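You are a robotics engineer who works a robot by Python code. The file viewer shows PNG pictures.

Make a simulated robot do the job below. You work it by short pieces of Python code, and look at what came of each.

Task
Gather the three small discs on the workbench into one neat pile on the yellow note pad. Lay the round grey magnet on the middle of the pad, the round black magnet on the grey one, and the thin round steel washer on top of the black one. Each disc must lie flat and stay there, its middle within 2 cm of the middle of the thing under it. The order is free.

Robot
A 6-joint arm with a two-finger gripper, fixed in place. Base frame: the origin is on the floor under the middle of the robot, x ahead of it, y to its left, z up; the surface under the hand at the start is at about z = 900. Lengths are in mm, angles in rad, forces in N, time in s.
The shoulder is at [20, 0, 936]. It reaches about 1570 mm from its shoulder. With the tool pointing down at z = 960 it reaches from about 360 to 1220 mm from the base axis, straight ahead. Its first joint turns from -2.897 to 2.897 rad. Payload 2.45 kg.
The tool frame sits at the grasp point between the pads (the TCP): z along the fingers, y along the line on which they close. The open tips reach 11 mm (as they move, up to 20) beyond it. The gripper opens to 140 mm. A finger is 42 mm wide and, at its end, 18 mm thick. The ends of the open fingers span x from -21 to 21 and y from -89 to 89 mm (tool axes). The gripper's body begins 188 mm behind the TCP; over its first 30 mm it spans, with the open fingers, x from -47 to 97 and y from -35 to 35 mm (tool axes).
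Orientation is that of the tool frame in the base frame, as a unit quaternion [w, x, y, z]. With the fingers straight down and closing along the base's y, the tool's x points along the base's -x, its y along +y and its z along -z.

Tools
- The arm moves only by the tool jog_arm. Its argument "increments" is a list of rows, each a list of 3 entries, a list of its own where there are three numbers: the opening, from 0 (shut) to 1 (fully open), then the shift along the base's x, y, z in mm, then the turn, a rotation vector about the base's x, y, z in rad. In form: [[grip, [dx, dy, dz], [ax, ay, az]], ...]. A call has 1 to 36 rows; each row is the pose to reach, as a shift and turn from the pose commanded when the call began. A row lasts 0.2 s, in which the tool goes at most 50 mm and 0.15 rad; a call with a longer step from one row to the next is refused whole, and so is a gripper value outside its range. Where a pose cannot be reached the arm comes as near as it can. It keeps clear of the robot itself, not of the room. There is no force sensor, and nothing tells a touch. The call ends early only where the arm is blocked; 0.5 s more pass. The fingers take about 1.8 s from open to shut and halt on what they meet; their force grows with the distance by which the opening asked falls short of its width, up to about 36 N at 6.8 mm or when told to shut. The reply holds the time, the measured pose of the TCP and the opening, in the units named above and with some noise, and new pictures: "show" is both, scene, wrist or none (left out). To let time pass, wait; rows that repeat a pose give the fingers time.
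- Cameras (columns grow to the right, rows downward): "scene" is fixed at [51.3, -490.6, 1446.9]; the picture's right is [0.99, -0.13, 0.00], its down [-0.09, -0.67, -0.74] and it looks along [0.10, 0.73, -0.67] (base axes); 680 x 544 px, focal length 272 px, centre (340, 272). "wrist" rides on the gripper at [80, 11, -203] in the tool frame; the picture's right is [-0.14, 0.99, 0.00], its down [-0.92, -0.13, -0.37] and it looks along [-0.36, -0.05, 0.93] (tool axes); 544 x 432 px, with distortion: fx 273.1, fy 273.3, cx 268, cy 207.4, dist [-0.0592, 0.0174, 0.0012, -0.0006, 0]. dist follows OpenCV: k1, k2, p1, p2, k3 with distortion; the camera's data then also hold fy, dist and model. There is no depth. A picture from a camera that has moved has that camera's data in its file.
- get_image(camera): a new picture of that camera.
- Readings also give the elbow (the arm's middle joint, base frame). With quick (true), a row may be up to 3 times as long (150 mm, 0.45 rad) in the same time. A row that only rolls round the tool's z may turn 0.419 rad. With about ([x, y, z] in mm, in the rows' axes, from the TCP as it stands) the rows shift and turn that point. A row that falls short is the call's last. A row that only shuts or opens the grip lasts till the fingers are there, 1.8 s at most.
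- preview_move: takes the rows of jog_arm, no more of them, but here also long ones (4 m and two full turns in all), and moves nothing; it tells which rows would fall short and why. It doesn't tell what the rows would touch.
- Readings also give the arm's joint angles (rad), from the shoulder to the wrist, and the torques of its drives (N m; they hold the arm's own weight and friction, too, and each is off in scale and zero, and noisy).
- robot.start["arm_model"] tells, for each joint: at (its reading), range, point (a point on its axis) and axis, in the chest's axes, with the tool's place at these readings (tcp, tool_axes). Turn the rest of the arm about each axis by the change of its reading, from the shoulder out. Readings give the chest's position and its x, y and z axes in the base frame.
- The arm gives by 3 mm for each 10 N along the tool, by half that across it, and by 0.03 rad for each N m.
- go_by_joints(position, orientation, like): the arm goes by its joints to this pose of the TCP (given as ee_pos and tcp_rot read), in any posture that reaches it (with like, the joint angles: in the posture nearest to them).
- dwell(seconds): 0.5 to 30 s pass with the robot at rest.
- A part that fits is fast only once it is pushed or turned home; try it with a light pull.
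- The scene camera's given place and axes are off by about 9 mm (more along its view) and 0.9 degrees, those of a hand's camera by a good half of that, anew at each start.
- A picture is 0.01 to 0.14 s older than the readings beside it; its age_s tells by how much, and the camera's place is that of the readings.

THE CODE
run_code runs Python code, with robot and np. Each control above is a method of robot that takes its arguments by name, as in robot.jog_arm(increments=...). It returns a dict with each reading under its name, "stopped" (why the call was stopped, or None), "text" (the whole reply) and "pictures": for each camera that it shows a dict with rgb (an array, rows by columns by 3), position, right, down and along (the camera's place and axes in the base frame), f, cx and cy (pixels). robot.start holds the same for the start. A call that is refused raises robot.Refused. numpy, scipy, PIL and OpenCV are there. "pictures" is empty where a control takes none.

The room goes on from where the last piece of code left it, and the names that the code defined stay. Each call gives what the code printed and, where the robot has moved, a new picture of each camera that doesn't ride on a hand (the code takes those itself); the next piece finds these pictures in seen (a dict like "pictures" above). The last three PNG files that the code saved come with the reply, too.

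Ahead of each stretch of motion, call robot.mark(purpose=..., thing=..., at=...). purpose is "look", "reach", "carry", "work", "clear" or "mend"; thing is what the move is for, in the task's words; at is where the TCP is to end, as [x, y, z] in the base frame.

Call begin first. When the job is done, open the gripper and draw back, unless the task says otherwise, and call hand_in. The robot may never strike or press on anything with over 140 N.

Request:
begin()

```text
The code runs in /workdir/runs/start0.
t: 0.0
ee_pos: [621.0, 292.8, 1099.8]
tcp_rot: [0.0, 0.0, 1.0, 0.0]
finger_gap: 140.1
joint angles: [-0.454, 0.152, 0.0, 1.878, 0.0, 1.112, 0.454]
joint torques: [-0.65, -37.99, 0.67, -22.68, -0.23, 0.28, -0.11]
elbow: [158.1, 67.7, 1623.2]
chest position: [0.3, 0.1, 935.5]
chest axes: [[1.0, 0.0, -0.0001], [0.0, 1.0, -0.0001], [0.0001, 0.0001, 1.0]]
at 0 s; pictures: scene
```

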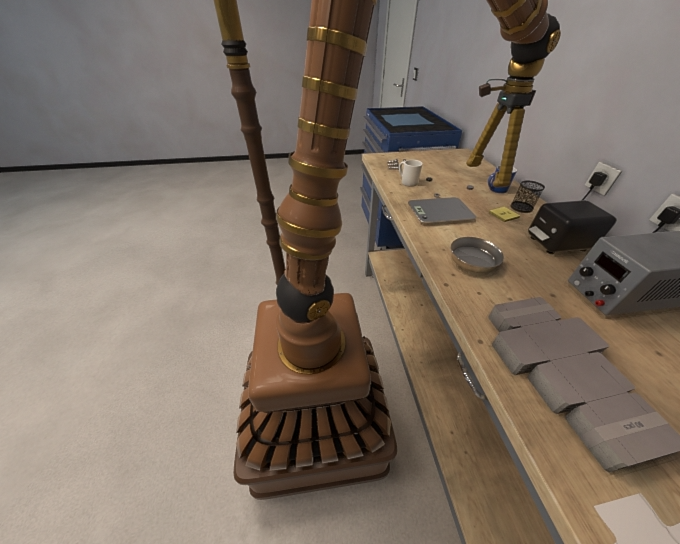

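```python
from PIL import Image
import cv2, json
print({k:v for k,v in robot.start.items() if k not in('pictures',)})
r=robot.get_image(camera='wrist')
w=r['pictures']['wrist']
print({k:v for k,v in w.items() if k!='rgb'})
s=robot.start['pictures']['scene']
print({k:v for k,v in s.items() if k!='rgb'})
Image.fromarray(w['rgb']).resize((1088,864),Image.LANCZOS).save('w0.png')
Image.fromarray(s['rgb']).crop((360,120,600,280)).resize((1440,960),Image.LANCZOS).save('s0.png')
w0=w;s0=s
```

```text
{'stopped': None, 'text': 't: 0.0\nee_pos: [621.0, 292.8, 1099.8]\ntcp_rot: [0.0, 0.0, 1.0, 0.0]\nfinger_gap: 140.1\njoint angles: [-0.454, 0.152, 0.0, 1.878, 0.0, 1.112, 0.454]\njoint torques: [-0.65, -37.99, 0.67, -22.68, -0.23, 0.28, -0.11]\nelbow: [158.1, 67.7, 1623.2]\nchest position: [0.3, 0.1, 935.5]\nchest axes: [[1.0, 0.0, -0.0001], [0.0, 1.0, -0.0001], [0.0001, 0.0001, 1.0]]', 't': 0.0, 'ee_pos': [621.0, 292.8, 1099.8], 'tcp_rot': [0.0, 0.0, 1.0, 0.0], 'finger_gap': 140.1, 'joint angles': [-0.454, 0.152, 0.0, 1.878, 0.0, 1.112, 0.454], 'joint torques': [-0.65, -37.99, 0.67, -22.68, -0.23, 0.28, -0.11], 'elbow': [158.1, 67.7, 1623.2], 'chest position': [0.3, 0.1, 935.5], 'chest axes': [[1.0, 0.0, -0.0001], [0.0, 1.0, -0.0001], [0.0001, 0.0001, 1.0]], 'arm_model': {'at': [-0.45431, 0.15254, 0.0, 1.87815, 0.0, 1.1109, 0.45431], 'range': [[-2.86234, 2.86234], [-1.46608, 2.05949], [0.0, 0.0], [0.03491, 2.56563], [-2.86234, 2.86234], [-2.00713, 2.00713], [-3.00197, 3.00197]], 'point': [[20.0, 0.0, -216.9], [19.9, -0.1, 0.3], [48.6, 13.9, 207.8], [158.2, 67.4, 684.8], [319.1, 146.0, 649.8], [620.2, 293.1, 483.8], [620.2, 293.1, 413.8]], 'axis': [[0.0001, 0.0001, -1.0], [-0.4388, 0.8986, 0.0], [0.0, 0.0, 0.0], [-0.4388, 0.8986, 0.0], [0.8052, 0.3933, -0.4438], [-0.4389, 0.8986, 0.0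], [0.0, 0.0, -1.0]], 'slides': [False, False, False, False, False, False, False], 'tcp': [620.2, 293.1, 163.8], 'tool_axes': [[-1.0, -0.0001, 0.0], [-0.0001, 1.0, 0.0], [0.0, 0.0, -1.0]]}}
{'position': array([ 540. ,  303.8, 1303.7]), 'right': array([ 1.374e-01,  9.905e-01, -8.000e-04]), 'down': array([ 0.9211, -0.1275,  0.3678]), 'along': array([ 0.3642, -0.0513, -0.9299]), 'f': 273.1, 'cx': 268.0, 'cy': 207.4, 'fy': 273.3, 'dist': array([-0.0592,  0.0174,  0.0012, -0.0006,  0.    ]), 'model': 'radial', 'age_s': 0.045}
{'position': array([  51.3, -490.6, 1446.9]), 'right': array([ 0.9917, -0.1284,  0.    ]), 'down': array([-0.0864, -0.6675, -0.7395]), 'along': array([ 0.095 ,  0.7334, -0.6731]), 'f': 271.7, 'cx': 340.0, 'cy': 272.0, 'age_s': 0.097}
at 0 s; pictures: w0.png, s0.png
```

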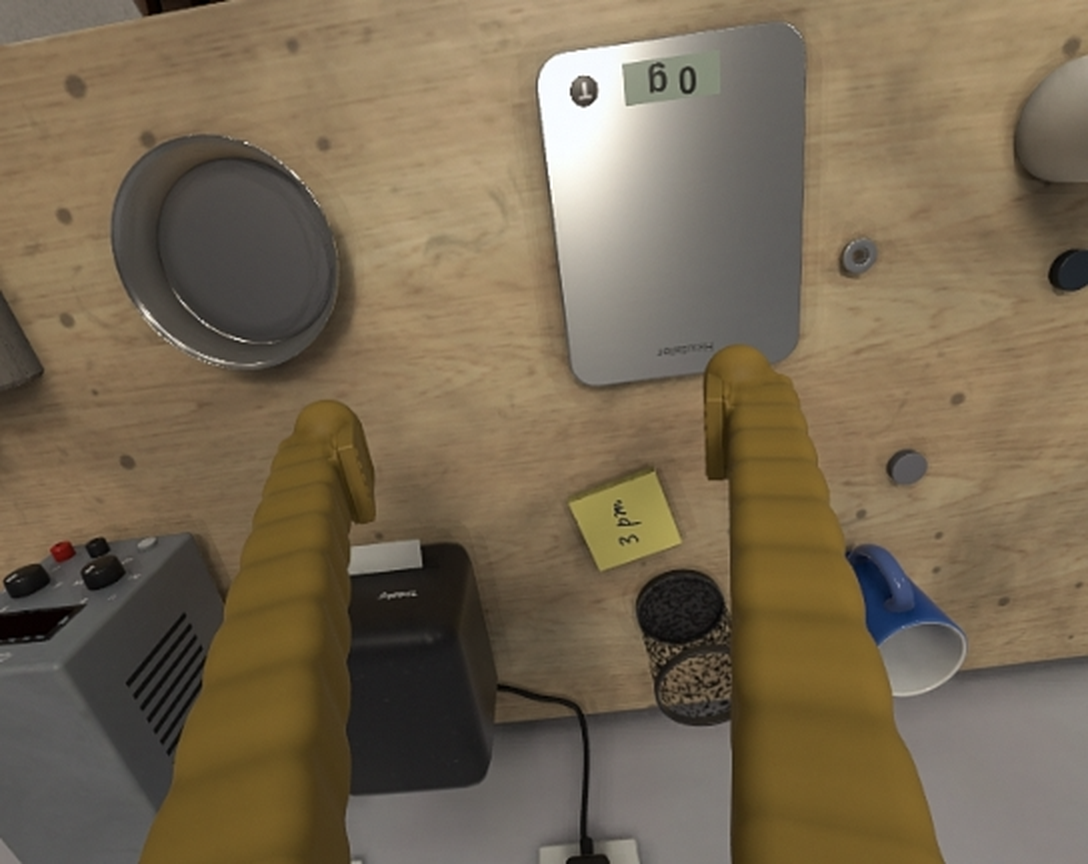

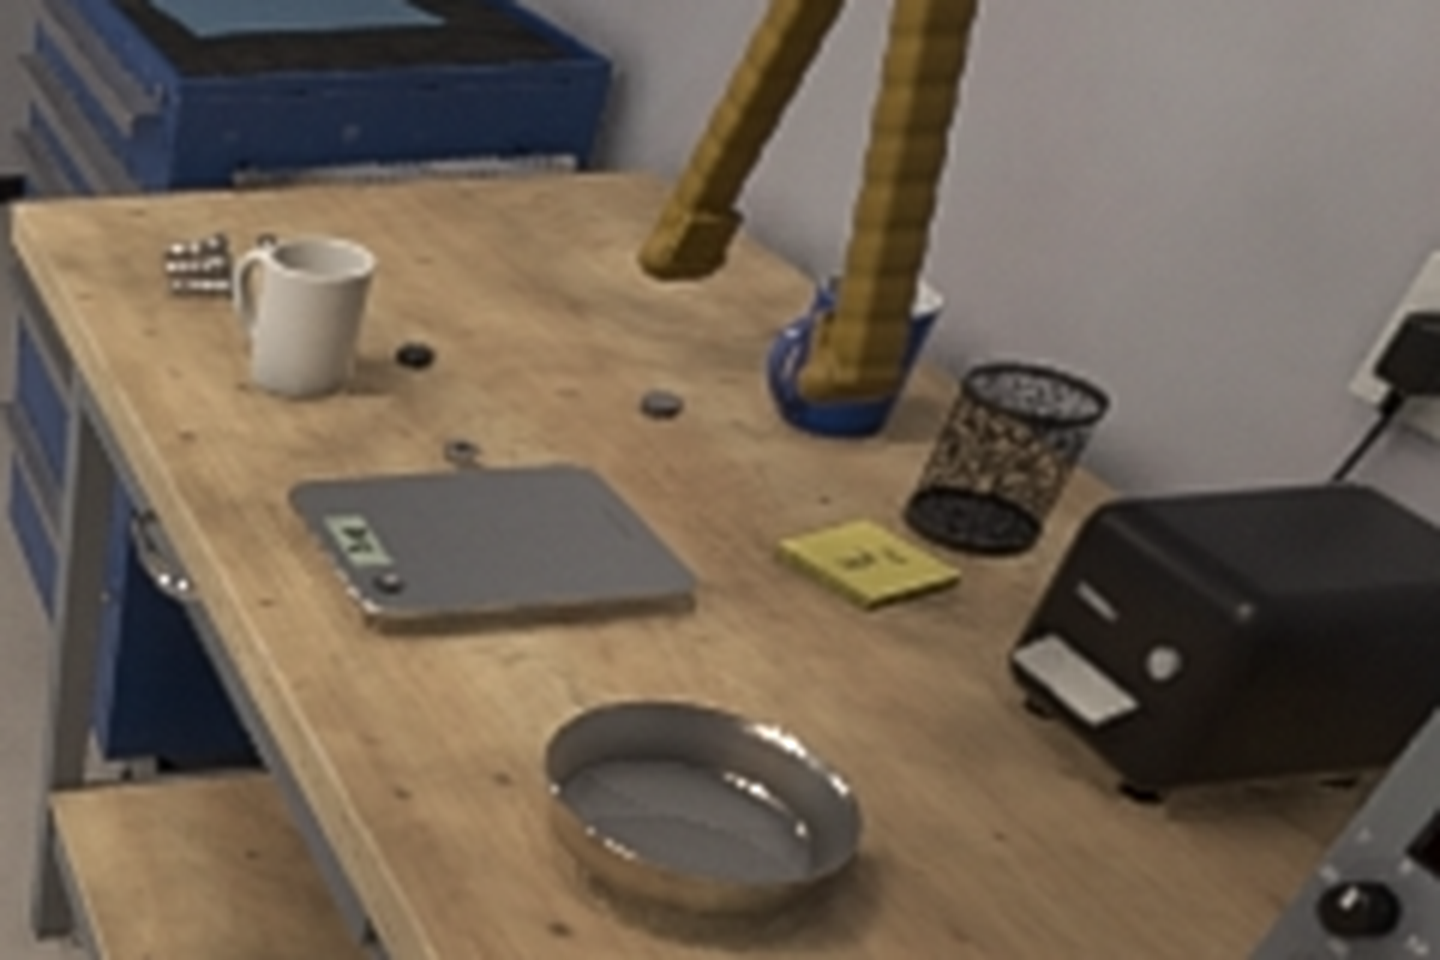

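```python
def ray(p,u,v):
    if 'dist' in p and p.get('dist') is not None:
        K=np.array([[p['f'],0,p['cx']],[0,p['fy'],p['cy']],[0,0,1.]])
        x,y=cv2.undistortPoints(np.array([[[u,v]]],float),K,np.array(p['dist'],float))[0,0]
    else:
        x,y=(u-p['cx'])/p['f'],(v-p['cy'])/p['f']
    d=x*np.array(p['right'])+y*np.array(p['down'])+np.array(p['along'])
    return np.array(p['position'],float),d/np.linalg.norm(d)
def onz(p,u,v,z):
    o,d=ray(p,u,v); return o+d*(z-o[2])/d[2]
def proj(p,X):
    X=np.atleast_2d(X)-p['position']
    c=np.stack([X@p['right'],X@p['down'],X@p['along']],1)
    if 'dist' in p:
        K=np.array([[p['f'],0,p['cx']],[0,p['fy'],p['cy']],[0,0,1.]])
        return cv2.projectPoints(c,np.zeros(3),np.zeros(3),K,np.array(p['dist'],float))[0][:,0]
    return np.stack([c[:,0]/c[:,2]*p['f']+p['cx'],c[:,1]/c[:,2]*p['f']+p['cy']],1)
def tri(rays):
    A=np.zeros((3,3));b=np.zeros(3)
    for o,d in rays:
        M=np.eye(3)-np.outer(d,d);A+=M;b+=M@o
    X=np.linalg.solve(A,b)
    return X,[np.linalg.norm(np.cross(X-o,d)) for o,d in rays]
W={'grey':(907/2,467/2),'black':(1072/2,270/2),'washer':(859/2,256/2),'pad':(626/2,520/2)}
S={'grey':(360+661/6,120+403/6),'black':(360+414/6,120+355/6),'washer':(360+461/6,120+450/6),'pad':(360+868/6,120+560/6)}
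for k in W:
    a=np.array(W[k])-.5;b=np.array(S[k])-.5
    print(k,onz(w0,*a,903).round(1),onz(s0,*b,903).round(1),tri([ray(w0,*a),ray(s0,*b)]))
def crop(p,c,h,name,sc=8):
    x,y=int(c[0]),int(c[1])
    im=Image.fromarray(p['rgb']).crop((x-h,y-h,x+h,y+h)).resize((2*h*sc,2*h*sc),Image.BICUBIC)
    if name: im.save(name)
    return im
im=Image.new('RGB',(1280,960))
im.paste(crop(w0,W['grey'],20,None,12),(0,0));im.paste(crop(w0,W['black'],20,None,12),(480,0));im.paste(crop(w0,W['washer'],20,None,12),(0,480));im.paste(crop(w0,W['pad'],40,None,6),(480,480))
im.save('c.png')
```

```text
grey [785.1 583.7 903. ] [785.9 597.3 903. ] (array([776.53256996, 578.20695621, 912.36943434]), [np.float64(2.9724449341496126), np.float64(2.972444934149796)])
black [635.5 692.4 903. ] [632.4 704.6 903. ] (array([631.79636554, 693.91864522, 905.33143244]), [np.float64(4.437690520097802), np.float64(4.43769052009797)])
washer [605.7 529.4 903. ] [605.9 543.  903. ] (array([601.82739637, 528.07179913, 909.29449286]), [np.float64(3.5233032684066776), np.float64(3.5233032684069414)])
pad [802.3 344.  903. ] [808.7 360.4 903. ] (array([794.17723921, 343.16641222, 914.17321331]), [np.float64(0.7490133946790508), np.float64(0.7490133946793233)])
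at 0 s; pictures: c.png
```

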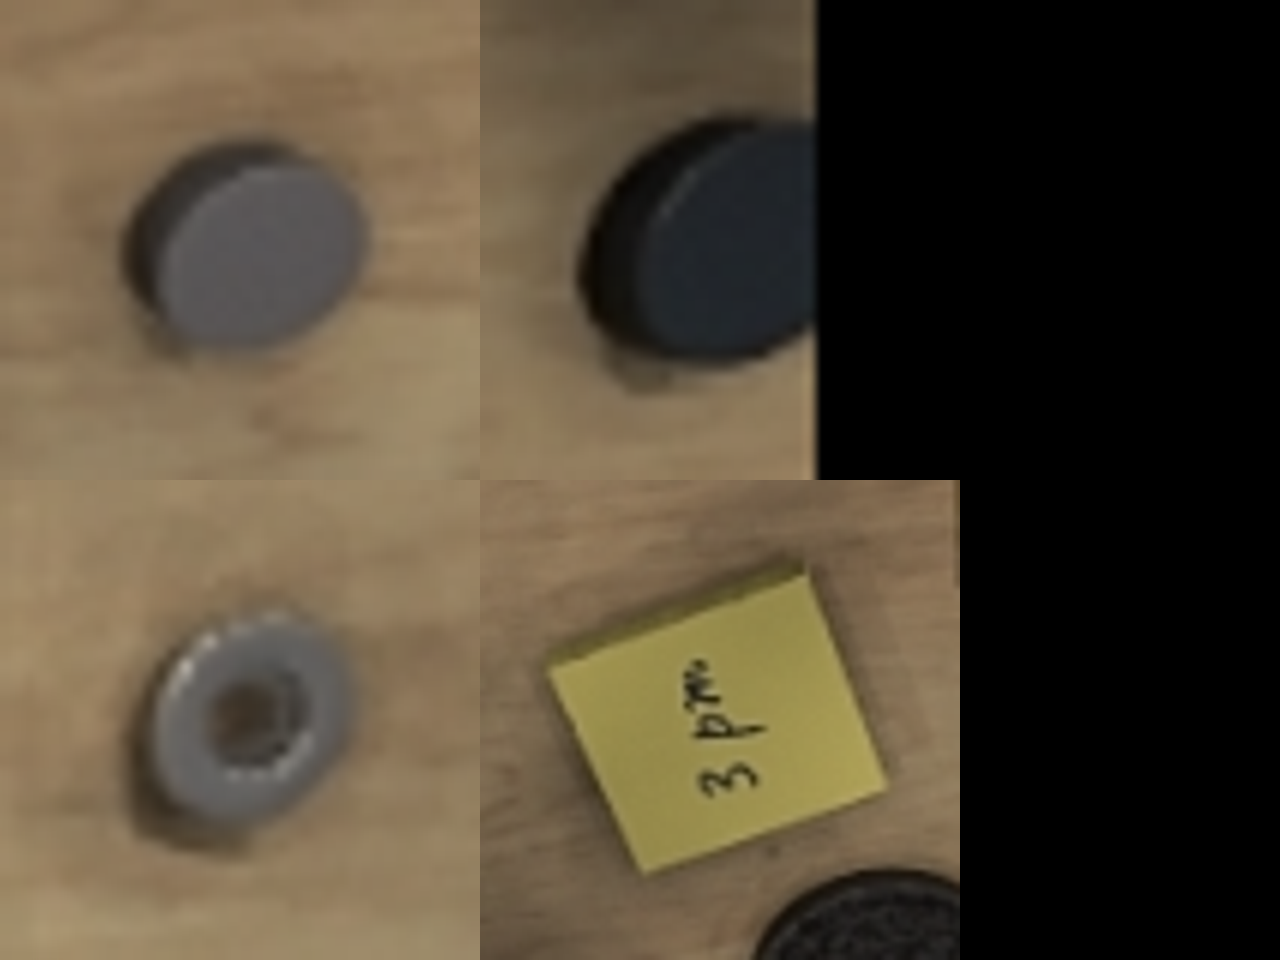

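```python
def topview(p,z,x0,x1,y0,y1,res,name=None,grid=50):
    xs=np.arange(x1,x0,-res);ys=np.arange(y1,y0,-res)
    X,Y=np.meshgrid(xs,ys,indexing='ij')
    P=np.stack([X.ravel(),Y.ravel(),np.full(X.size,z)],1).astype(float)
    uv=proj(p,P).reshape(*X.shape,2).astype(np.float32)
    im=cv2.remap(p['rgb'],uv[...,0],uv[...,1],cv2.INTER_CUBIC)
    im=np.ascontiguousarray(im)
    if grid:
        for x in np.arange(np.ceil(x0/grid)*grid,x1,grid):
            r=int(round((x1-x)/res));cv2.line(im,(0,r),(12,r),(255,0,0),1);cv2.putText(im,str(int(x)),(14,r+4),0,0.4,(255,255,255),1)
            for y in np.arange(np.ceil(y0/grid)*grid,y1,grid):
                c=int(round((y1-y)/res));cv2.circle(im,(c,r),1,(255,0,0),-1)
        for y in np.arange(np.ceil(y0/grid)*grid,y1,grid):
            c=int(round((y1-y)/res));cv2.putText(im,str(int(y)),(c-10,12),0,0.4,(255,255,255),1)
    if name: Image.fromarray(im).save(name)
    return im
topview(w0,900,400,1050,150,800,0.7,'t0.png')
topview(s0,900,400,1050,150,800,0.7,'t1.png')
Image.fromarray(w0['rgb']).crop((120,160,420,300)).resize((1500,700),Image.BICUBIC).save('f.png')
from scipy.spatial.transform import Rotation as Rot
def Rq(q): return Rot.from_quat([q[1],q[2],q[3],q[0]]).as_matrix()
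R0=Rq(robot.start['tcp_rot']);p0=np.array(robot.start['ee_pos'])
for t in ([0,70,11],[0,-70,11],[21,70,11],[-21,70,11],[21,-70,11],[-21,-70,11],[0,89,11],[0,-89,11],[0,0,0],[0,0,20]):
    print(t,((proj(w0,p0+R0@np.array(t))[0]+.5-[120,160])*5).round())
```

```text
[0, 70, 11] [1161.  168.]
[0, -70, 11] [341. 274.]
[21, 70, 11] [1157.   46.]
[-21, 70, 11] [1164.  283.]
[21, -70, 11] [311. 159.]
[-21, -70, 11] [370. 382.]
[0, 89, 11] [1274.  153.]
[0, -89, 11] [235. 288.]
[0, 0, 0] [745. 246.]
[0, 0, 20] [745. 203.]
at 0 s; pictures: t0.png, t1.png, f.png
```

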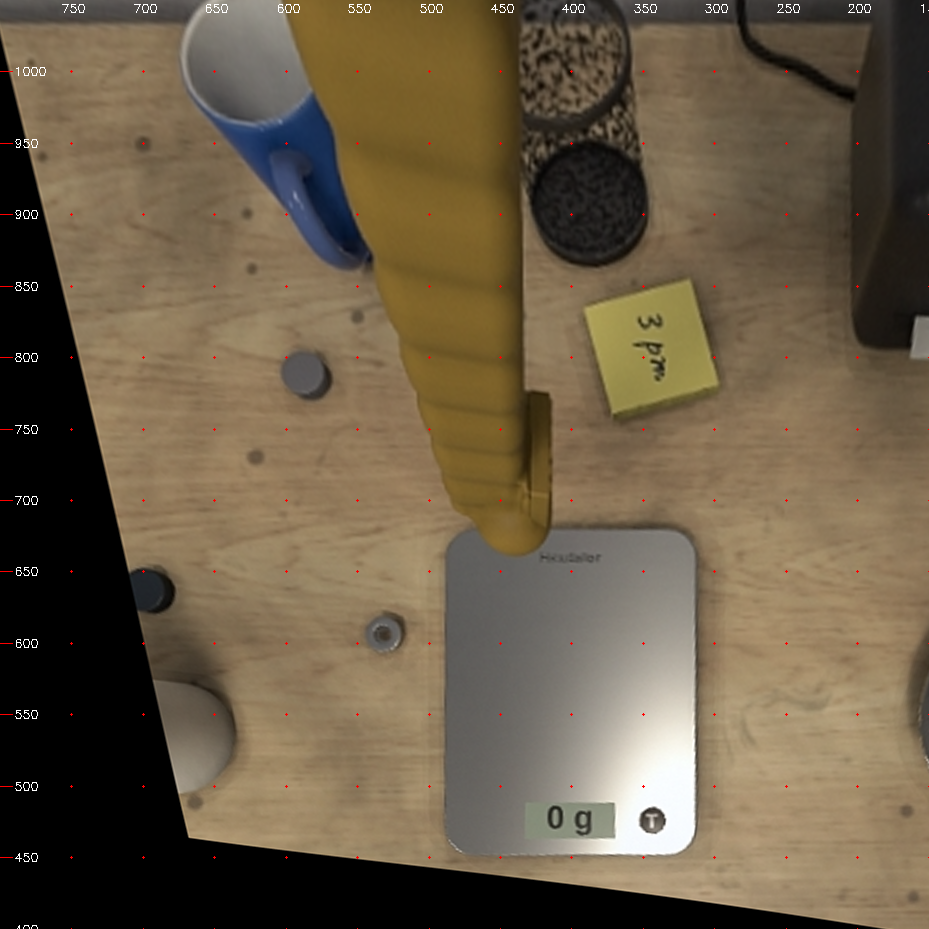

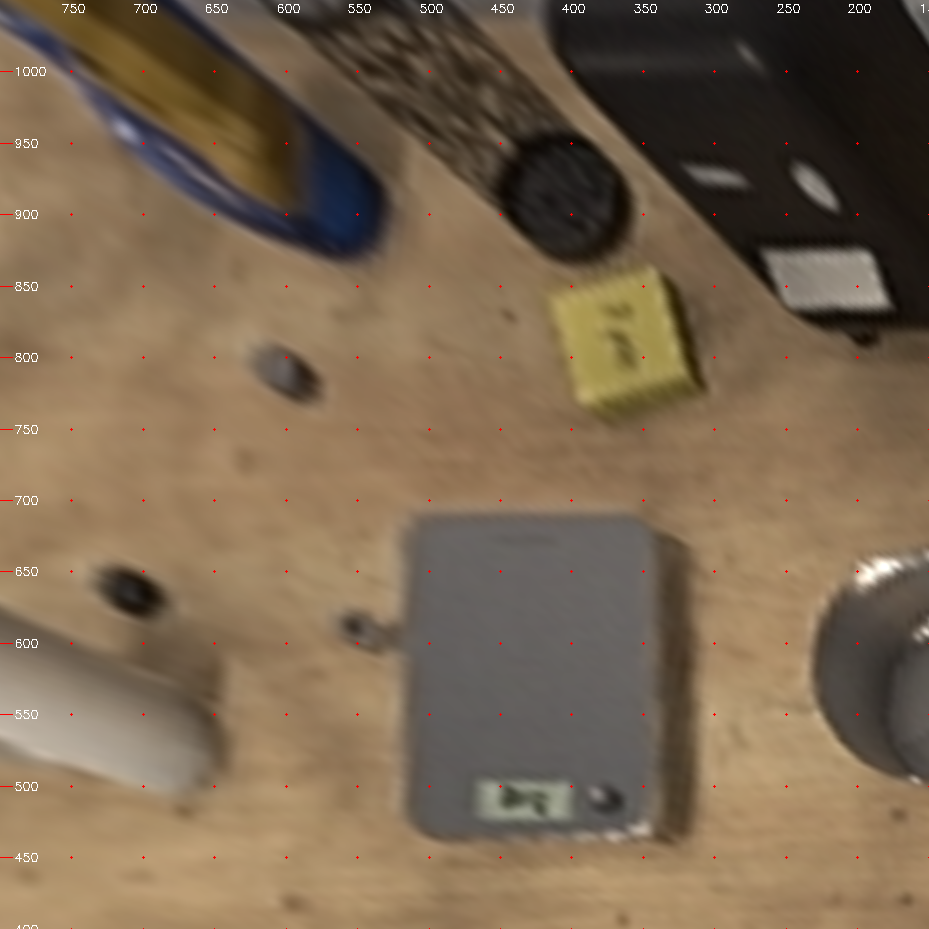

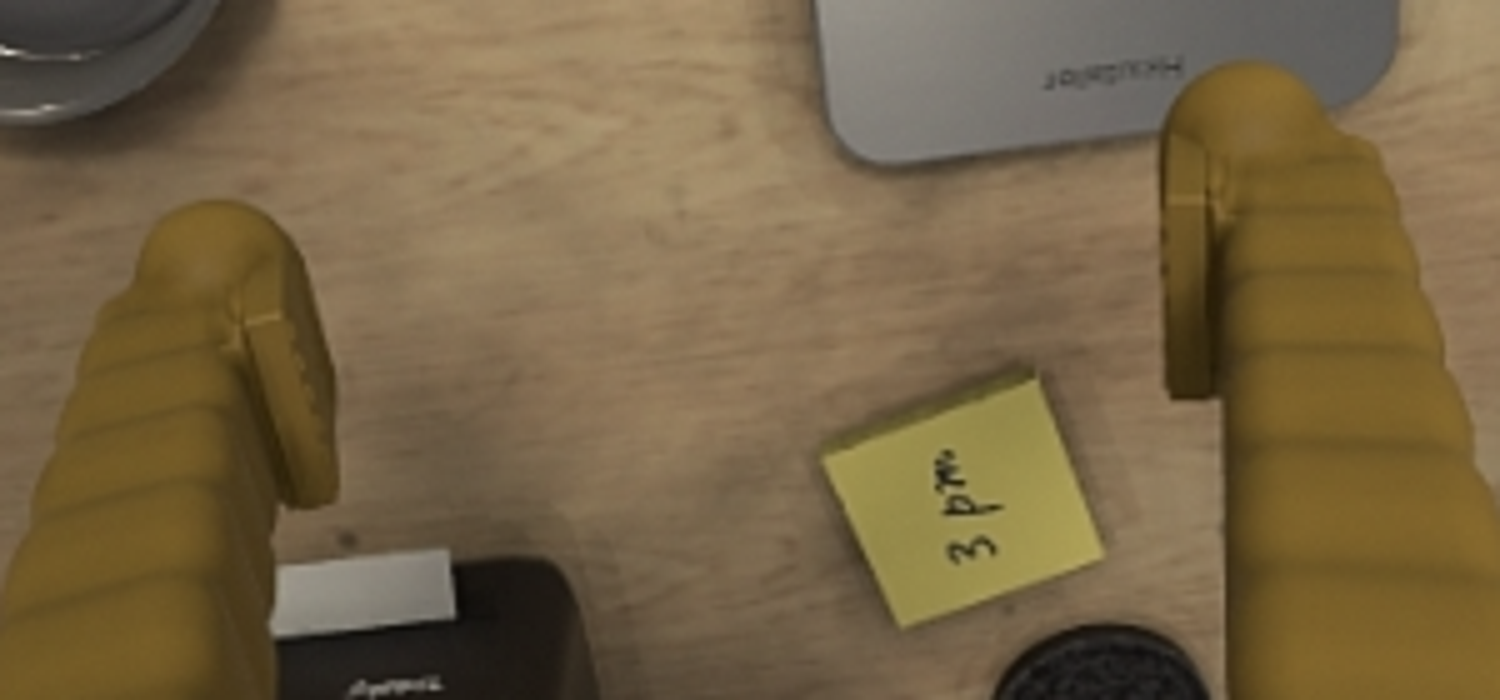

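```python
cmd=np.array([621.0,292.8,1099.8]); cyaw=0.0; cgrip=1.0
log=[dict(p=w0,pos=p0,R=R0,gap=140.1)]
def rows_to(pts,grip=None,yaw=None,v=35.,nmin=2,gfrac=1.0,yfrac=1.0,smooth=0):
    P=np.array([cmd]+[np.array(p,float) for p in pts])
    if smooth and len(P)>2:
        Q=[P[0]]
        for i in range(1,len(P)-1):
            a,b,c=P[i-1],P[i],P[i+1]
            la=np.linalg.norm(b-a);lc=np.linalg.norm(c-b)
            A=b+(a-b)/la*min(smooth,la/2);C=b+(c-b)/lc*min(smooth,lc/2)
            for t in np.linspace(0,1,12): Q.append((1-t)**2*A+2*t*(1-t)*b+t*t*C)
        Q.append(P[-1]);P=np.array(Q)
    L=np.r_[0,np.cumsum(np.linalg.norm(np.diff(P,axis=0),axis=1))]
    g=cgrip if grip is None else grip; y=cyaw if yaw is None else yaw
    n=max(nmin,int(np.ceil(L[-1]/v*1.3)),int(np.ceil(abs(y-cyaw)/0.12*1.5/yfrac)))
    tt=np.linspace(0,1,401);vel=np.minimum(1,np.minimum(tt,1-tt)/0.23);ss=np.cumsum(vel);ss/=ss[-1]
    out=[]
    for i in range(1,n+1):
        s=np.interp(i/n,tt,ss)
        p=np.array([np.interp(s*L[-1],L,P[:,k]) for k in range(3)]) if L[-1]>0 else P[-1]
        gg=cgrip+(g-cgrip)*min(1,i/n/gfrac)
        sy=np.interp(min(1,i/n/yfrac),tt,ss)
        out.append([float(gg),[float(a) for a in p-cmd],[0.,0.,float((y-cyaw)*sy)]])
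    return out,P[-1],g,y
def run(rows,end,g,y,show='wrist'):
    global cmd,cyaw,cgrip
    r=robot.jog_arm(increments=rows,show=show)
    cmd=np.array(end,float);cyaw=y;cgrip=g
    print('cmd',cmd.round(1),'stopped',r['stopped']);print({k:r[k] for k in('t','ee_pos','tcp_rot','finger_gap','joint torques')})
    return r
def go(pts,show='none',**k):
    return run(*rows_to(pts,**k),show=show)
def snap(name=None):
    r=robot.get_image(camera='wrist');p=r['pictures']['wrist']
    e=dict(p=p,r={k:v for k,v in r.items() if k not in('pictures',)})
    if 'ee_pos' in r: e.update(pos=np.array(r['ee_pos']),R=Rq(r['tcp_rot']),gap=r['finger_gap'])
    log.append(e)
    if name: Image.fromarray(p['rgb']).resize((1088,864),Image.BICUBIC).save(name)
    return p
rw=rows_to([[760,560,1060],[783,582,1000]],grip=0.40,smooth=60,v=42,gfrac=0.8)
print(robot.preview_move(increments=rw[0])['text'])
robot.mark(purpose='reach',thing='round grey magnet',at=[783,582,922])
r=run(*rw,show='none')
w1=snap('w1.png');print(log[-1]['r'])
```

```text
every row is in reach
cmd [ 783.  582. 1000.] stopped None
{'t': 3.0, 'ee_pos': [782.5, 581.8, 1001.1], 'tcp_rot': [0.0, 0.001, 1.0, -0.001], 'finger_gap': 55.7, 'joint torques': [0.54, -69.74, 0.53, -23.13, 0.19, 0.42, -0.17]}
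{'stopped': None, 'text': 'taken', 'taken': ''}
at 3 s; pictures: scene, w1.png
```

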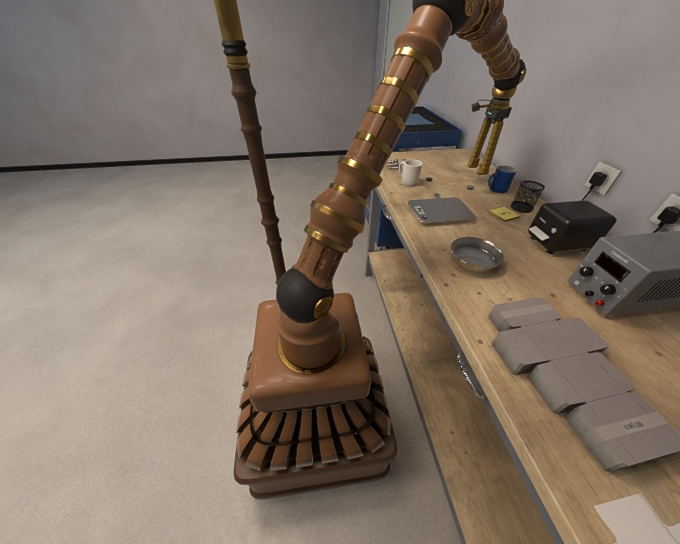

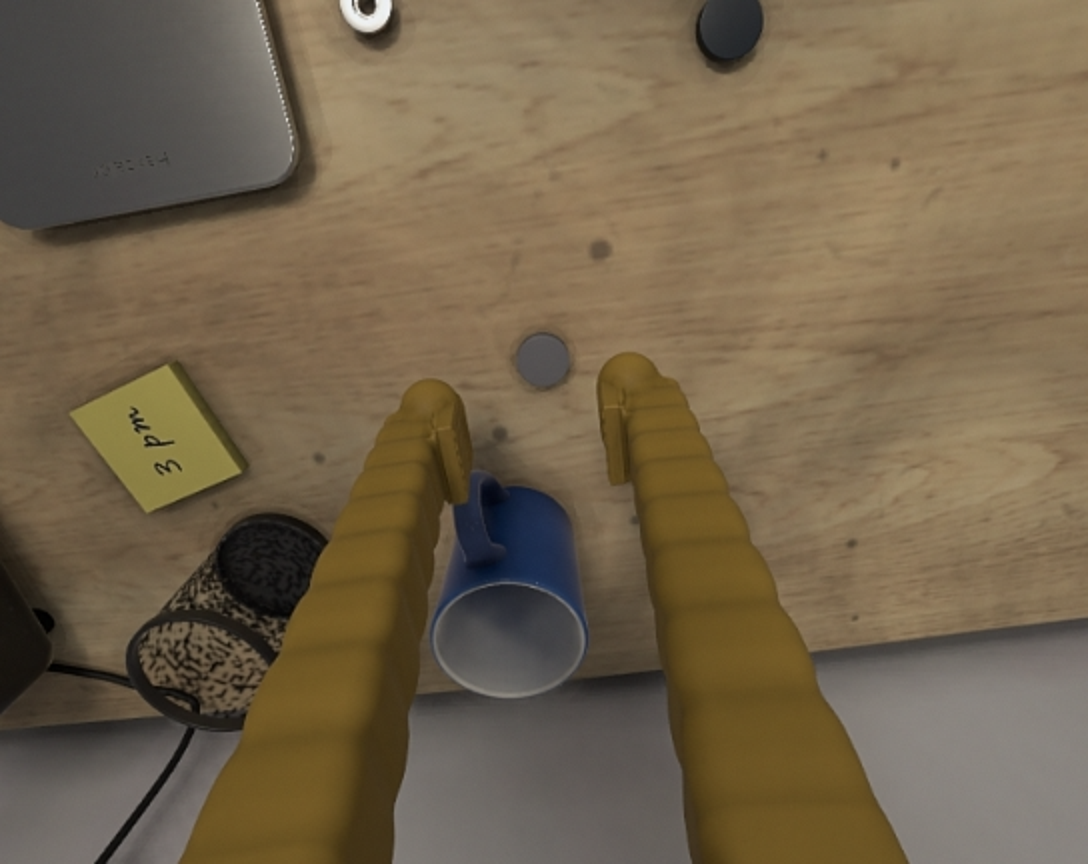

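```python
log[-1].update(pos=np.array(r['ee_pos']),R=Rq(r['tcp_rot']),gap=r['finger_gap'])
print({k:v for k,v in w1.items() if k!='rgb'})
topview(w1,900,550,1050,250,850,0.6,'t1.png')
topview(w0,900,550,1050,250,850,0.6,'t0.png')
```

```text
{'position': array([ 702.5,  592.7, 1203.9]), 'right': array([ 0.1393,  0.9902, -0.0038]), 'down': array([ 0.9202, -0.128 ,  0.37  ]), 'along': array([ 0.3658, -0.055 , -0.929 ]), 'f': 273.1, 'cx': 268.0, 'cy': 207.4, 'fy': 273.3, 'dist': array([-0.0592,  0.0174,  0.0012, -0.0006,  0.    ]), 'model': 'radial', 'age_s': 0.027}
at 3 s; pictures: t1.png, t0.png
```

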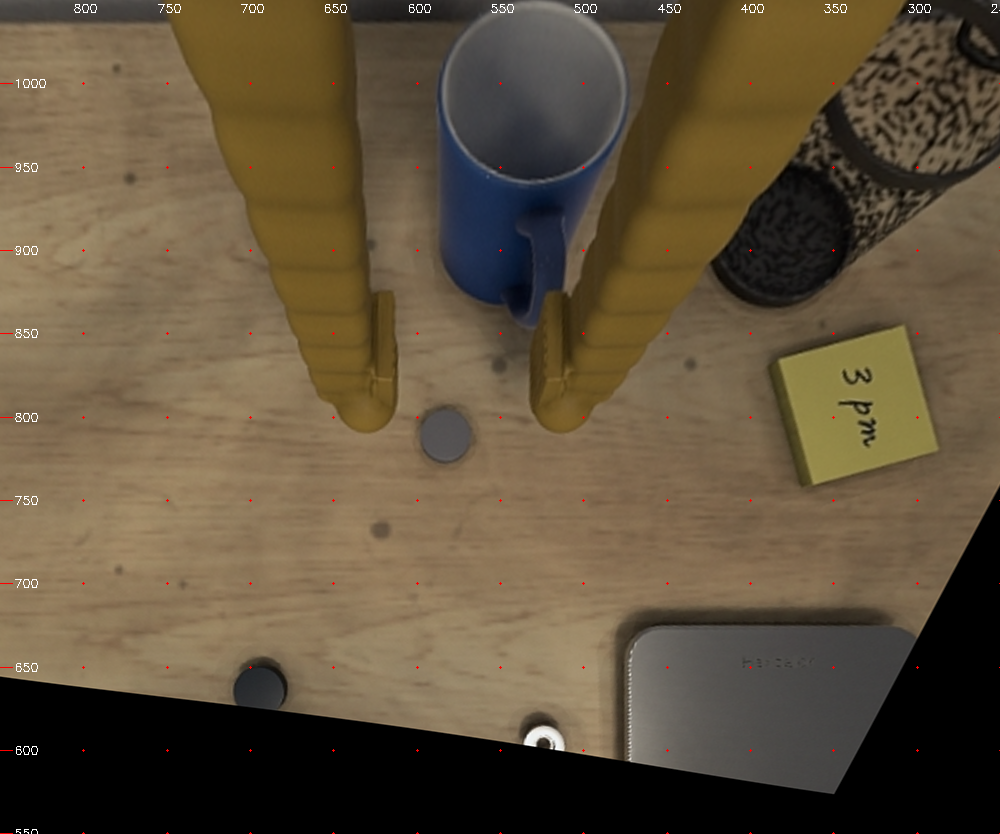

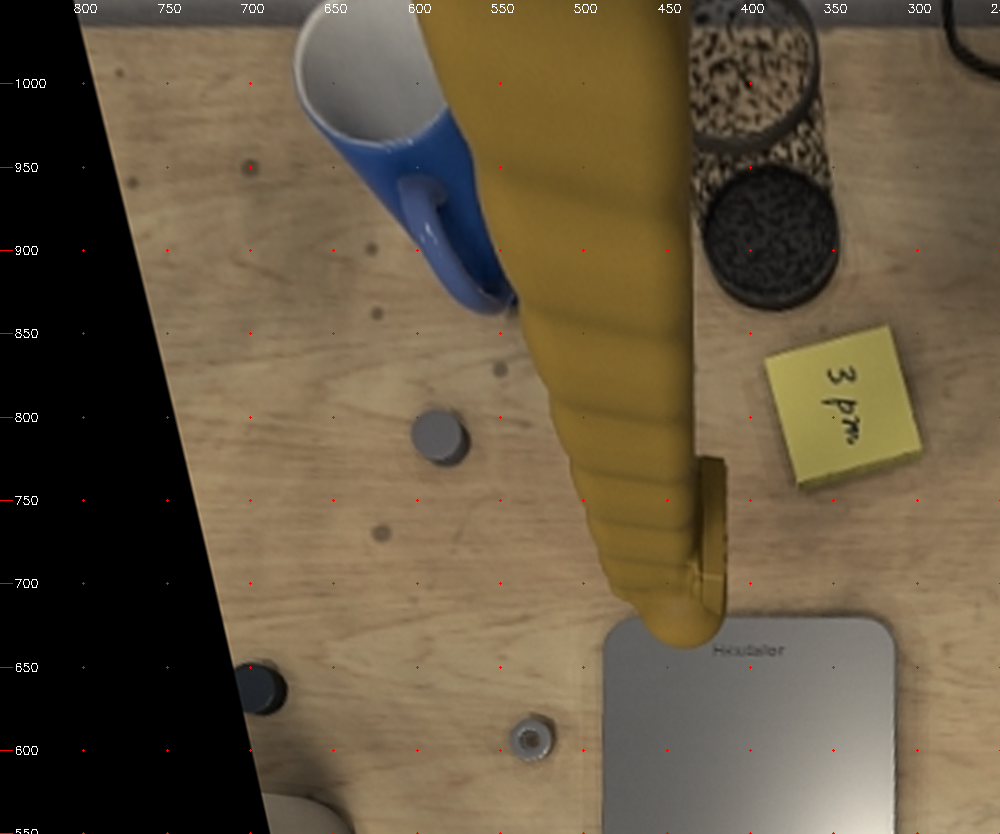

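```python
from scipy.optimize import least_squares
def corr(e,dw,dt,n=np.zeros(6)):
    p=dict(e['p']);C=np.stack([p['right'],p['down'],p['along']],1)
    U,_,Vt=np.linalg.svd(C);C=U@Vt
    C=Rot.from_rotvec(n[3:]).as_matrix()@C@Rot.from_rotvec(dw).as_matrix()
    p['right'],p['down'],p['along']=C.T
    p['position']=np.array(p['position'])+e['R']@dt+n[:3]
    return p
def woodmask(im):
    hsv=cv2.cvtColor(cv2.GaussianBlur(im,(0,0),1.2),cv2.COLOR_RGB2HSV).astype(int)
    return (hsv[...,0]>=10)&(hsv[...,0]<=22)&(hsv[...,1]>45)&(hsv[...,1]<135)&(hsv[...,2]>70)
def match(pa,pb,z=900,box=(450,1030,100,900),res=1.0,h=16,sr=7,step=16,thr=0.75):
    x0,x1,y0,y1=box
    A=topview(pa,z,x0,x1,y0,y1,res,grid=0);B=topview(pb,z,x0,x1,y0,y1,res,grid=0)
    m=woodmask(A)&woodmask(B)
    m=cv2.morphologyEx(m.astype(np.uint8),cv2.MORPH_OPEN,np.ones((3,3)))
    m=cv2.erode(m,np.ones((9,9)))
    def hp(I):
        g=cv2.cvtColor(I,cv2.COLOR_RGB2GRAY).astype(np.float32);g=np.log(g+5)
        return cv2.GaussianBlur(g,(0,0),1.3/res)-cv2.GaussianBlur(g,(0,0),5/res)
    a,b=hp(A),hp(B);out=[]
    for i in range(h+sr,a.shape[0]-h-sr,step):
        for j in range(h+sr,a.shape[1]-h-sr,step):
            if m[i-h:i+h+1,j-h:j+h+1].mean()<0.995: continue
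            c=cv2.matchTemplate(b[i-h-sr:i+h+sr+1,j-h-sr:j+h+sr+1],a[i-h:i+h+1,j-h:j+h+1],cv2.TM_CCOEFF_NORMED)
            k,l=np.unravel_index(c.argmax(),c.shape)
            if c[k,l]<thr or k in(0,2*sr) or l in(0,2*sr): continue
            dk=(c[k-1,l]-c[k+1,l])/(2*(c[k-1,l]-2*c[k,l]+c[k+1,l]));dl=(c[k,l-1]-c[k,l+1])/(2*(c[k,l-1]-2*c[k,l]+c[k,l+1]))
            Pa=[x1-i*res,y1-j*res,z];Pb=[x1-(i+k-sr+dk)*res,y1-(j+l-sr+dl)*res,z]
            out.append(np.r_[proj(pa,np.array(Pa,float))[0],proj(pb,np.array(Pb,float))[0]])
    return np.array(out)
def onzs(p,uv,z):
    K=np.array([[p['f'],0,p['cx']],[0,p['fy'],p['cy']],[0,0,1.]])
    xy=cv2.undistortPointsIter(np.ascontiguousarray(uv,float).reshape(-1,1,2),K,np.array(p['dist'],float),None,None,(3,30,1e-9))[:,0]
    d=xy[:,:1]*p['right']+xy[:,1:]*p['down']+p['along']
    return p['position']+d*((z-p['position'][2])/d[:,2:])
M={}
M[(0,1)]=match(w0,w1);print(len(M[(0,1)]))
def fit(ids,pw=1.0):
    def un(x): return x[:3],x[3:6],x[6],{k:x[7+6*i:13+6*i] for i,k in enumerate(ids)}
    def f(x):
        dw,dt,z,ns=un(x);P={k:corr(log[k],dw,dt,ns[k]) for k in ids};R=[]
        for (a,b),m in M.items():
            if a in ids and b in ids and len(m):
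                d=(onzs(P[a],m[:,:2],z)-onzs(P[b],m[:,2:],z))[:,:2].ravel()/0.5
                R.append(np.sign(d)*np.sqrt(2*(np.sqrt(1+d*d)-1))*0.6)
        R+=[dw/0.006,dt/3.,[(z-900)/10*pw]]+[np.r_[ns[k][:3]/0.35,ns[k][3:]/0.0012] for k in ids]
        return np.concatenate(R)
    x0=np.r_[np.zeros(6),900,np.zeros(6*len(ids))]
    s=least_squares(f,x0,x_scale=np.r_[[.003]*3,[1]*4,([1]*3+[.003]*3)*len(ids)])
    cov=np.linalg.inv(s.jac.T@s.jac);sd=np.sqrt(np.diag(cov))
    dw,dt,z,ns=un(s.x)
    print('dw',dw.round(4),sd[:3].round(4),'dt',dt.round(2),sd[3:6].round(2),'z',round(z,2),sd[6].round(2),'cost',s.cost,len(s.fun))
    for k in ids: print(k,ns[k][:3].round(2),ns[k][3:].round(4))
    return dw,dt,z,{k:corr(log[k],dw,dt,ns[k]) for k in ids}
dw,dt,zt,PC=fit([0,1])
Image.fromarray(w1['rgb']).crop((180,150,360,270)).resize((1440,960),Image.BICUBIC).save('f.png')
```

```text
144
dw [-0.0038 -0.      0.0027] [0.0019 0.0013 0.0021] dt [-0.  0. -0.] [3.   3.   2.87] z 899.96 2.93 cost 7.848010259018722 307
0 [0.03 0.   0.05] [-0.0001 -0.0007  0.0002]
1 [-0.03 -0.   -0.05] [ 0.0002  0.0005 -0.0003]
at 3 s; pictures: f.png
```

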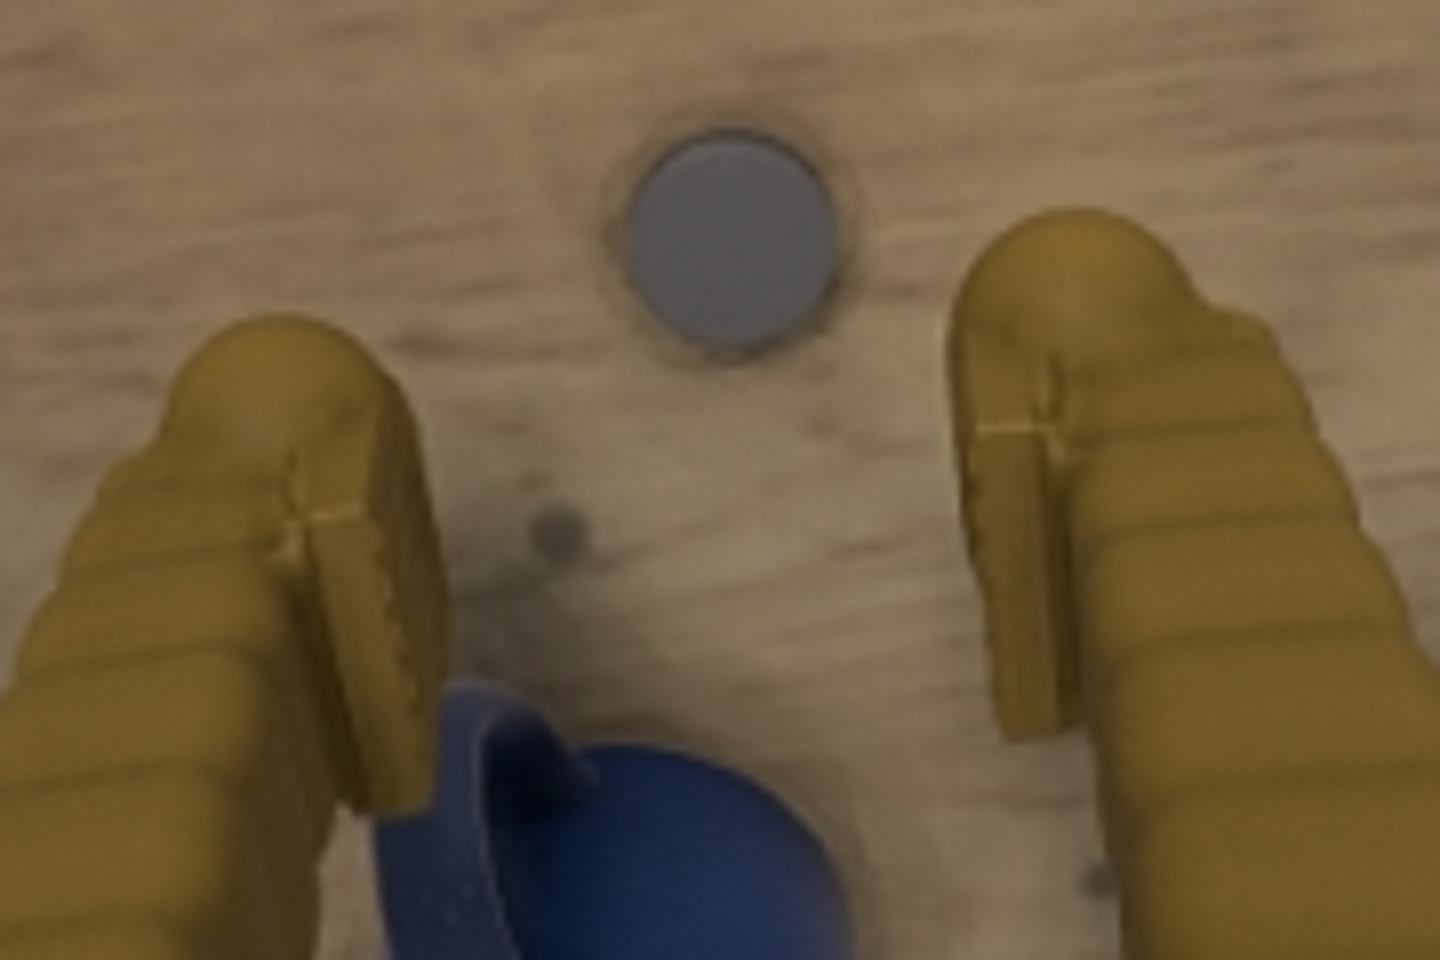

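```python
def toolray(k,u,v):
    e=log[k];p=corr(e,dw,dt);o,d=ray(p,u,v)
    return e['R'].T@(o-e['pos']),e['R'].T@d
def pair(k,L,Rr,org,sc,gap):
    (o,d1),(_,d2)=[toolray(k,org[0]+q[0]/sc-.5,org[1]+q[1]/sc-.5) for q in (L,Rr)]
    A=np.stack([-d1,d2],1);t=np.linalg.lstsq(A,np.array([0,gap,0]),rcond=None)[0]
    return (o+t[0]*d1).round(1),(o+t[1]*d2).round(1)
print('top front',pair(0,(280,318),(1170,199),(120,160),5,140.1),pair(1,(366,513),(975,428),(180,150),8,55.7))
print('top back',pair(0,(335,503),(1168,398),(120,160),5,140.1),pair(1,(428,812),(1003,742),(180,150),8,55.7))
print('ball top',pair(0,(217,199),(1247,60),(120,160),5,140.1+19),pair(1,(280,313),(1080,207),(180,150),8,55.7+19))
def tops(p,c,z,h=30,res=0.15):
    return topview(p,z,c[0]-h,c[0]+h,c[1]-h,c[1]+h,res,grid=10)
im=np.vstack([np.hstack([tops(PC[k],c,z) for c,z in (((785,584),906),((635,693),907),((605,528),903))]) for k in (0,1)])
Image.fromarray(im).save('c.png')
im=np.hstack([tops(PC[k],(800,344),910,60,0.2) for k in (0,1)])
Image.fromarray(im).save('d.png')
```

```text
top front (array([  0.8, -74.3,  -8.9]), array([ 1.2, 65.8, -8.8])) (array([  6.8, -31.6, -20.2]), array([  7.2,  24.1, -20. ]))
top back (array([-34.7, -74.9,  -7.3]), array([-34.4,  65.2,  -7.1])) (array([-25. , -32. , -19.9]), array([-25.1,  23.7, -20. ]))
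ball top (array([ 20.7, -80.2,  -5.6]), array([20.6, 78.9, -5.6])) (array([ 23.3, -38.2,  -9. ]), array([23.1, 36.5, -9. ]))
at 3 s; pictures: c.png, d.png
```

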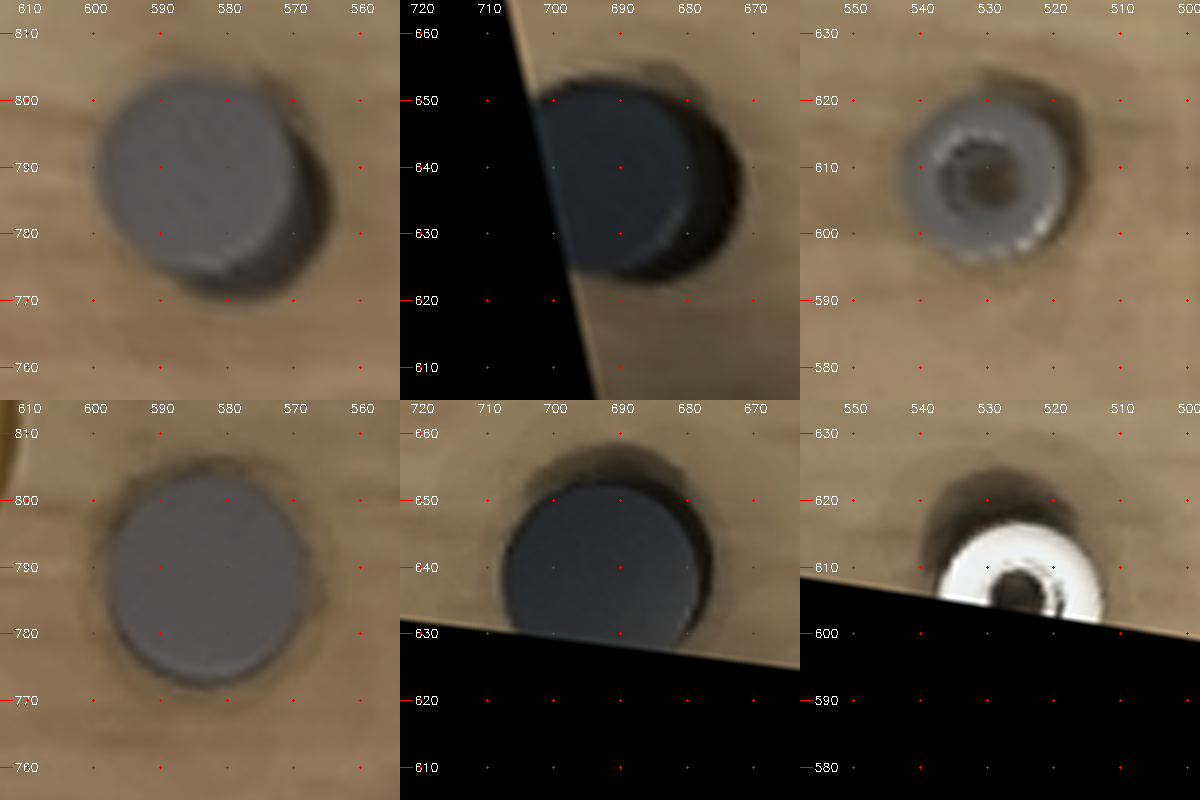

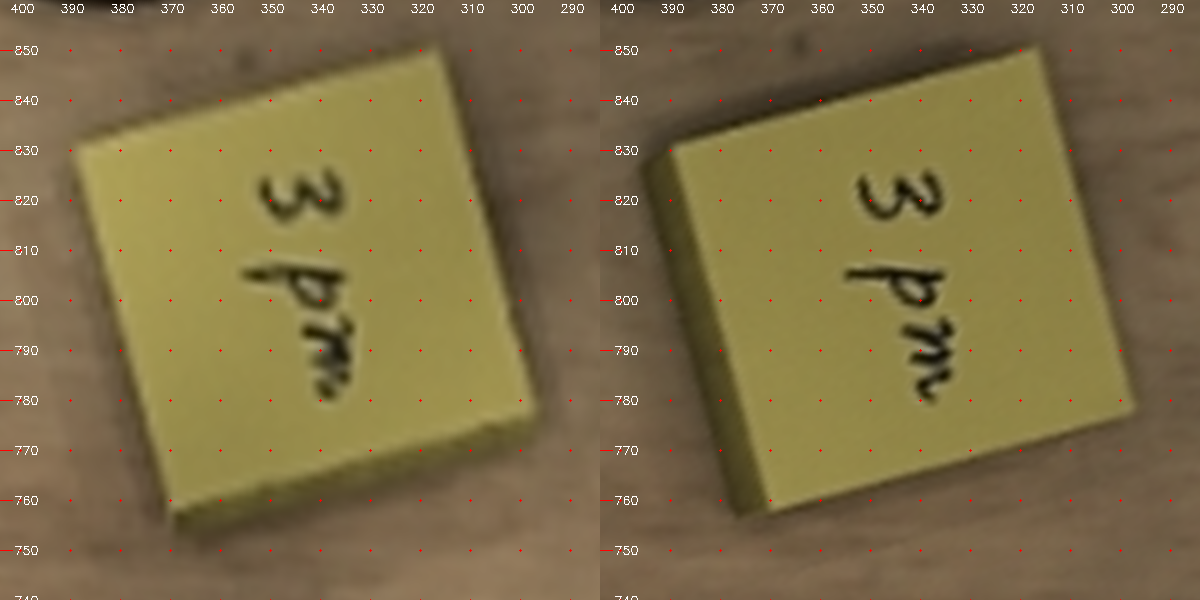

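```python
def avg(cam,n=8):
    ps=[robot.get_image(camera=cam)['pictures'][cam] for _ in range(n)]
    p=dict(ps[0]);p['rgb']=np.mean([q['rgb'].astype(float) for q in ps],0).round().astype(np.uint8)
    for k in('position','right','down','along'): p[k]=np.mean([q[k] for q in ps],0)
    print('pos sd',np.std([q['position'] for q in ps],0).round(2),np.std([q['along'] for q in ps],0).round(4))
    return p
wa=avg('wrist');sa=avg('scene')
def enh(a,g=0.7,lo=20,hi=170):
    return (np.clip((a.astype(float)-lo)/(hi-lo),0,1)**g*255).astype(np.uint8)
Image.fromarray(enh(wa['rgb'],1,10,150)).crop((190,165,350,265)).resize((1600,1000),Image.LANCZOS).save('f.png')
Image.fromarray(enh(sa['rgb'],1,10,200)).crop((420,130,520,205)).resize((1400,1050),Image.LANCZOS).save('s.png')
print(wa['position'],wa['along'])
```

```text
pos sd [0. 0. 0.] [0. 0. 0.]
pos sd [0. 0. 0.] [0. 0. 0.]
[ 702.5  592.7 1203.9] [ 0.3658 -0.055  -0.929 ]
at 3 s; pictures: f.png, s.png
```

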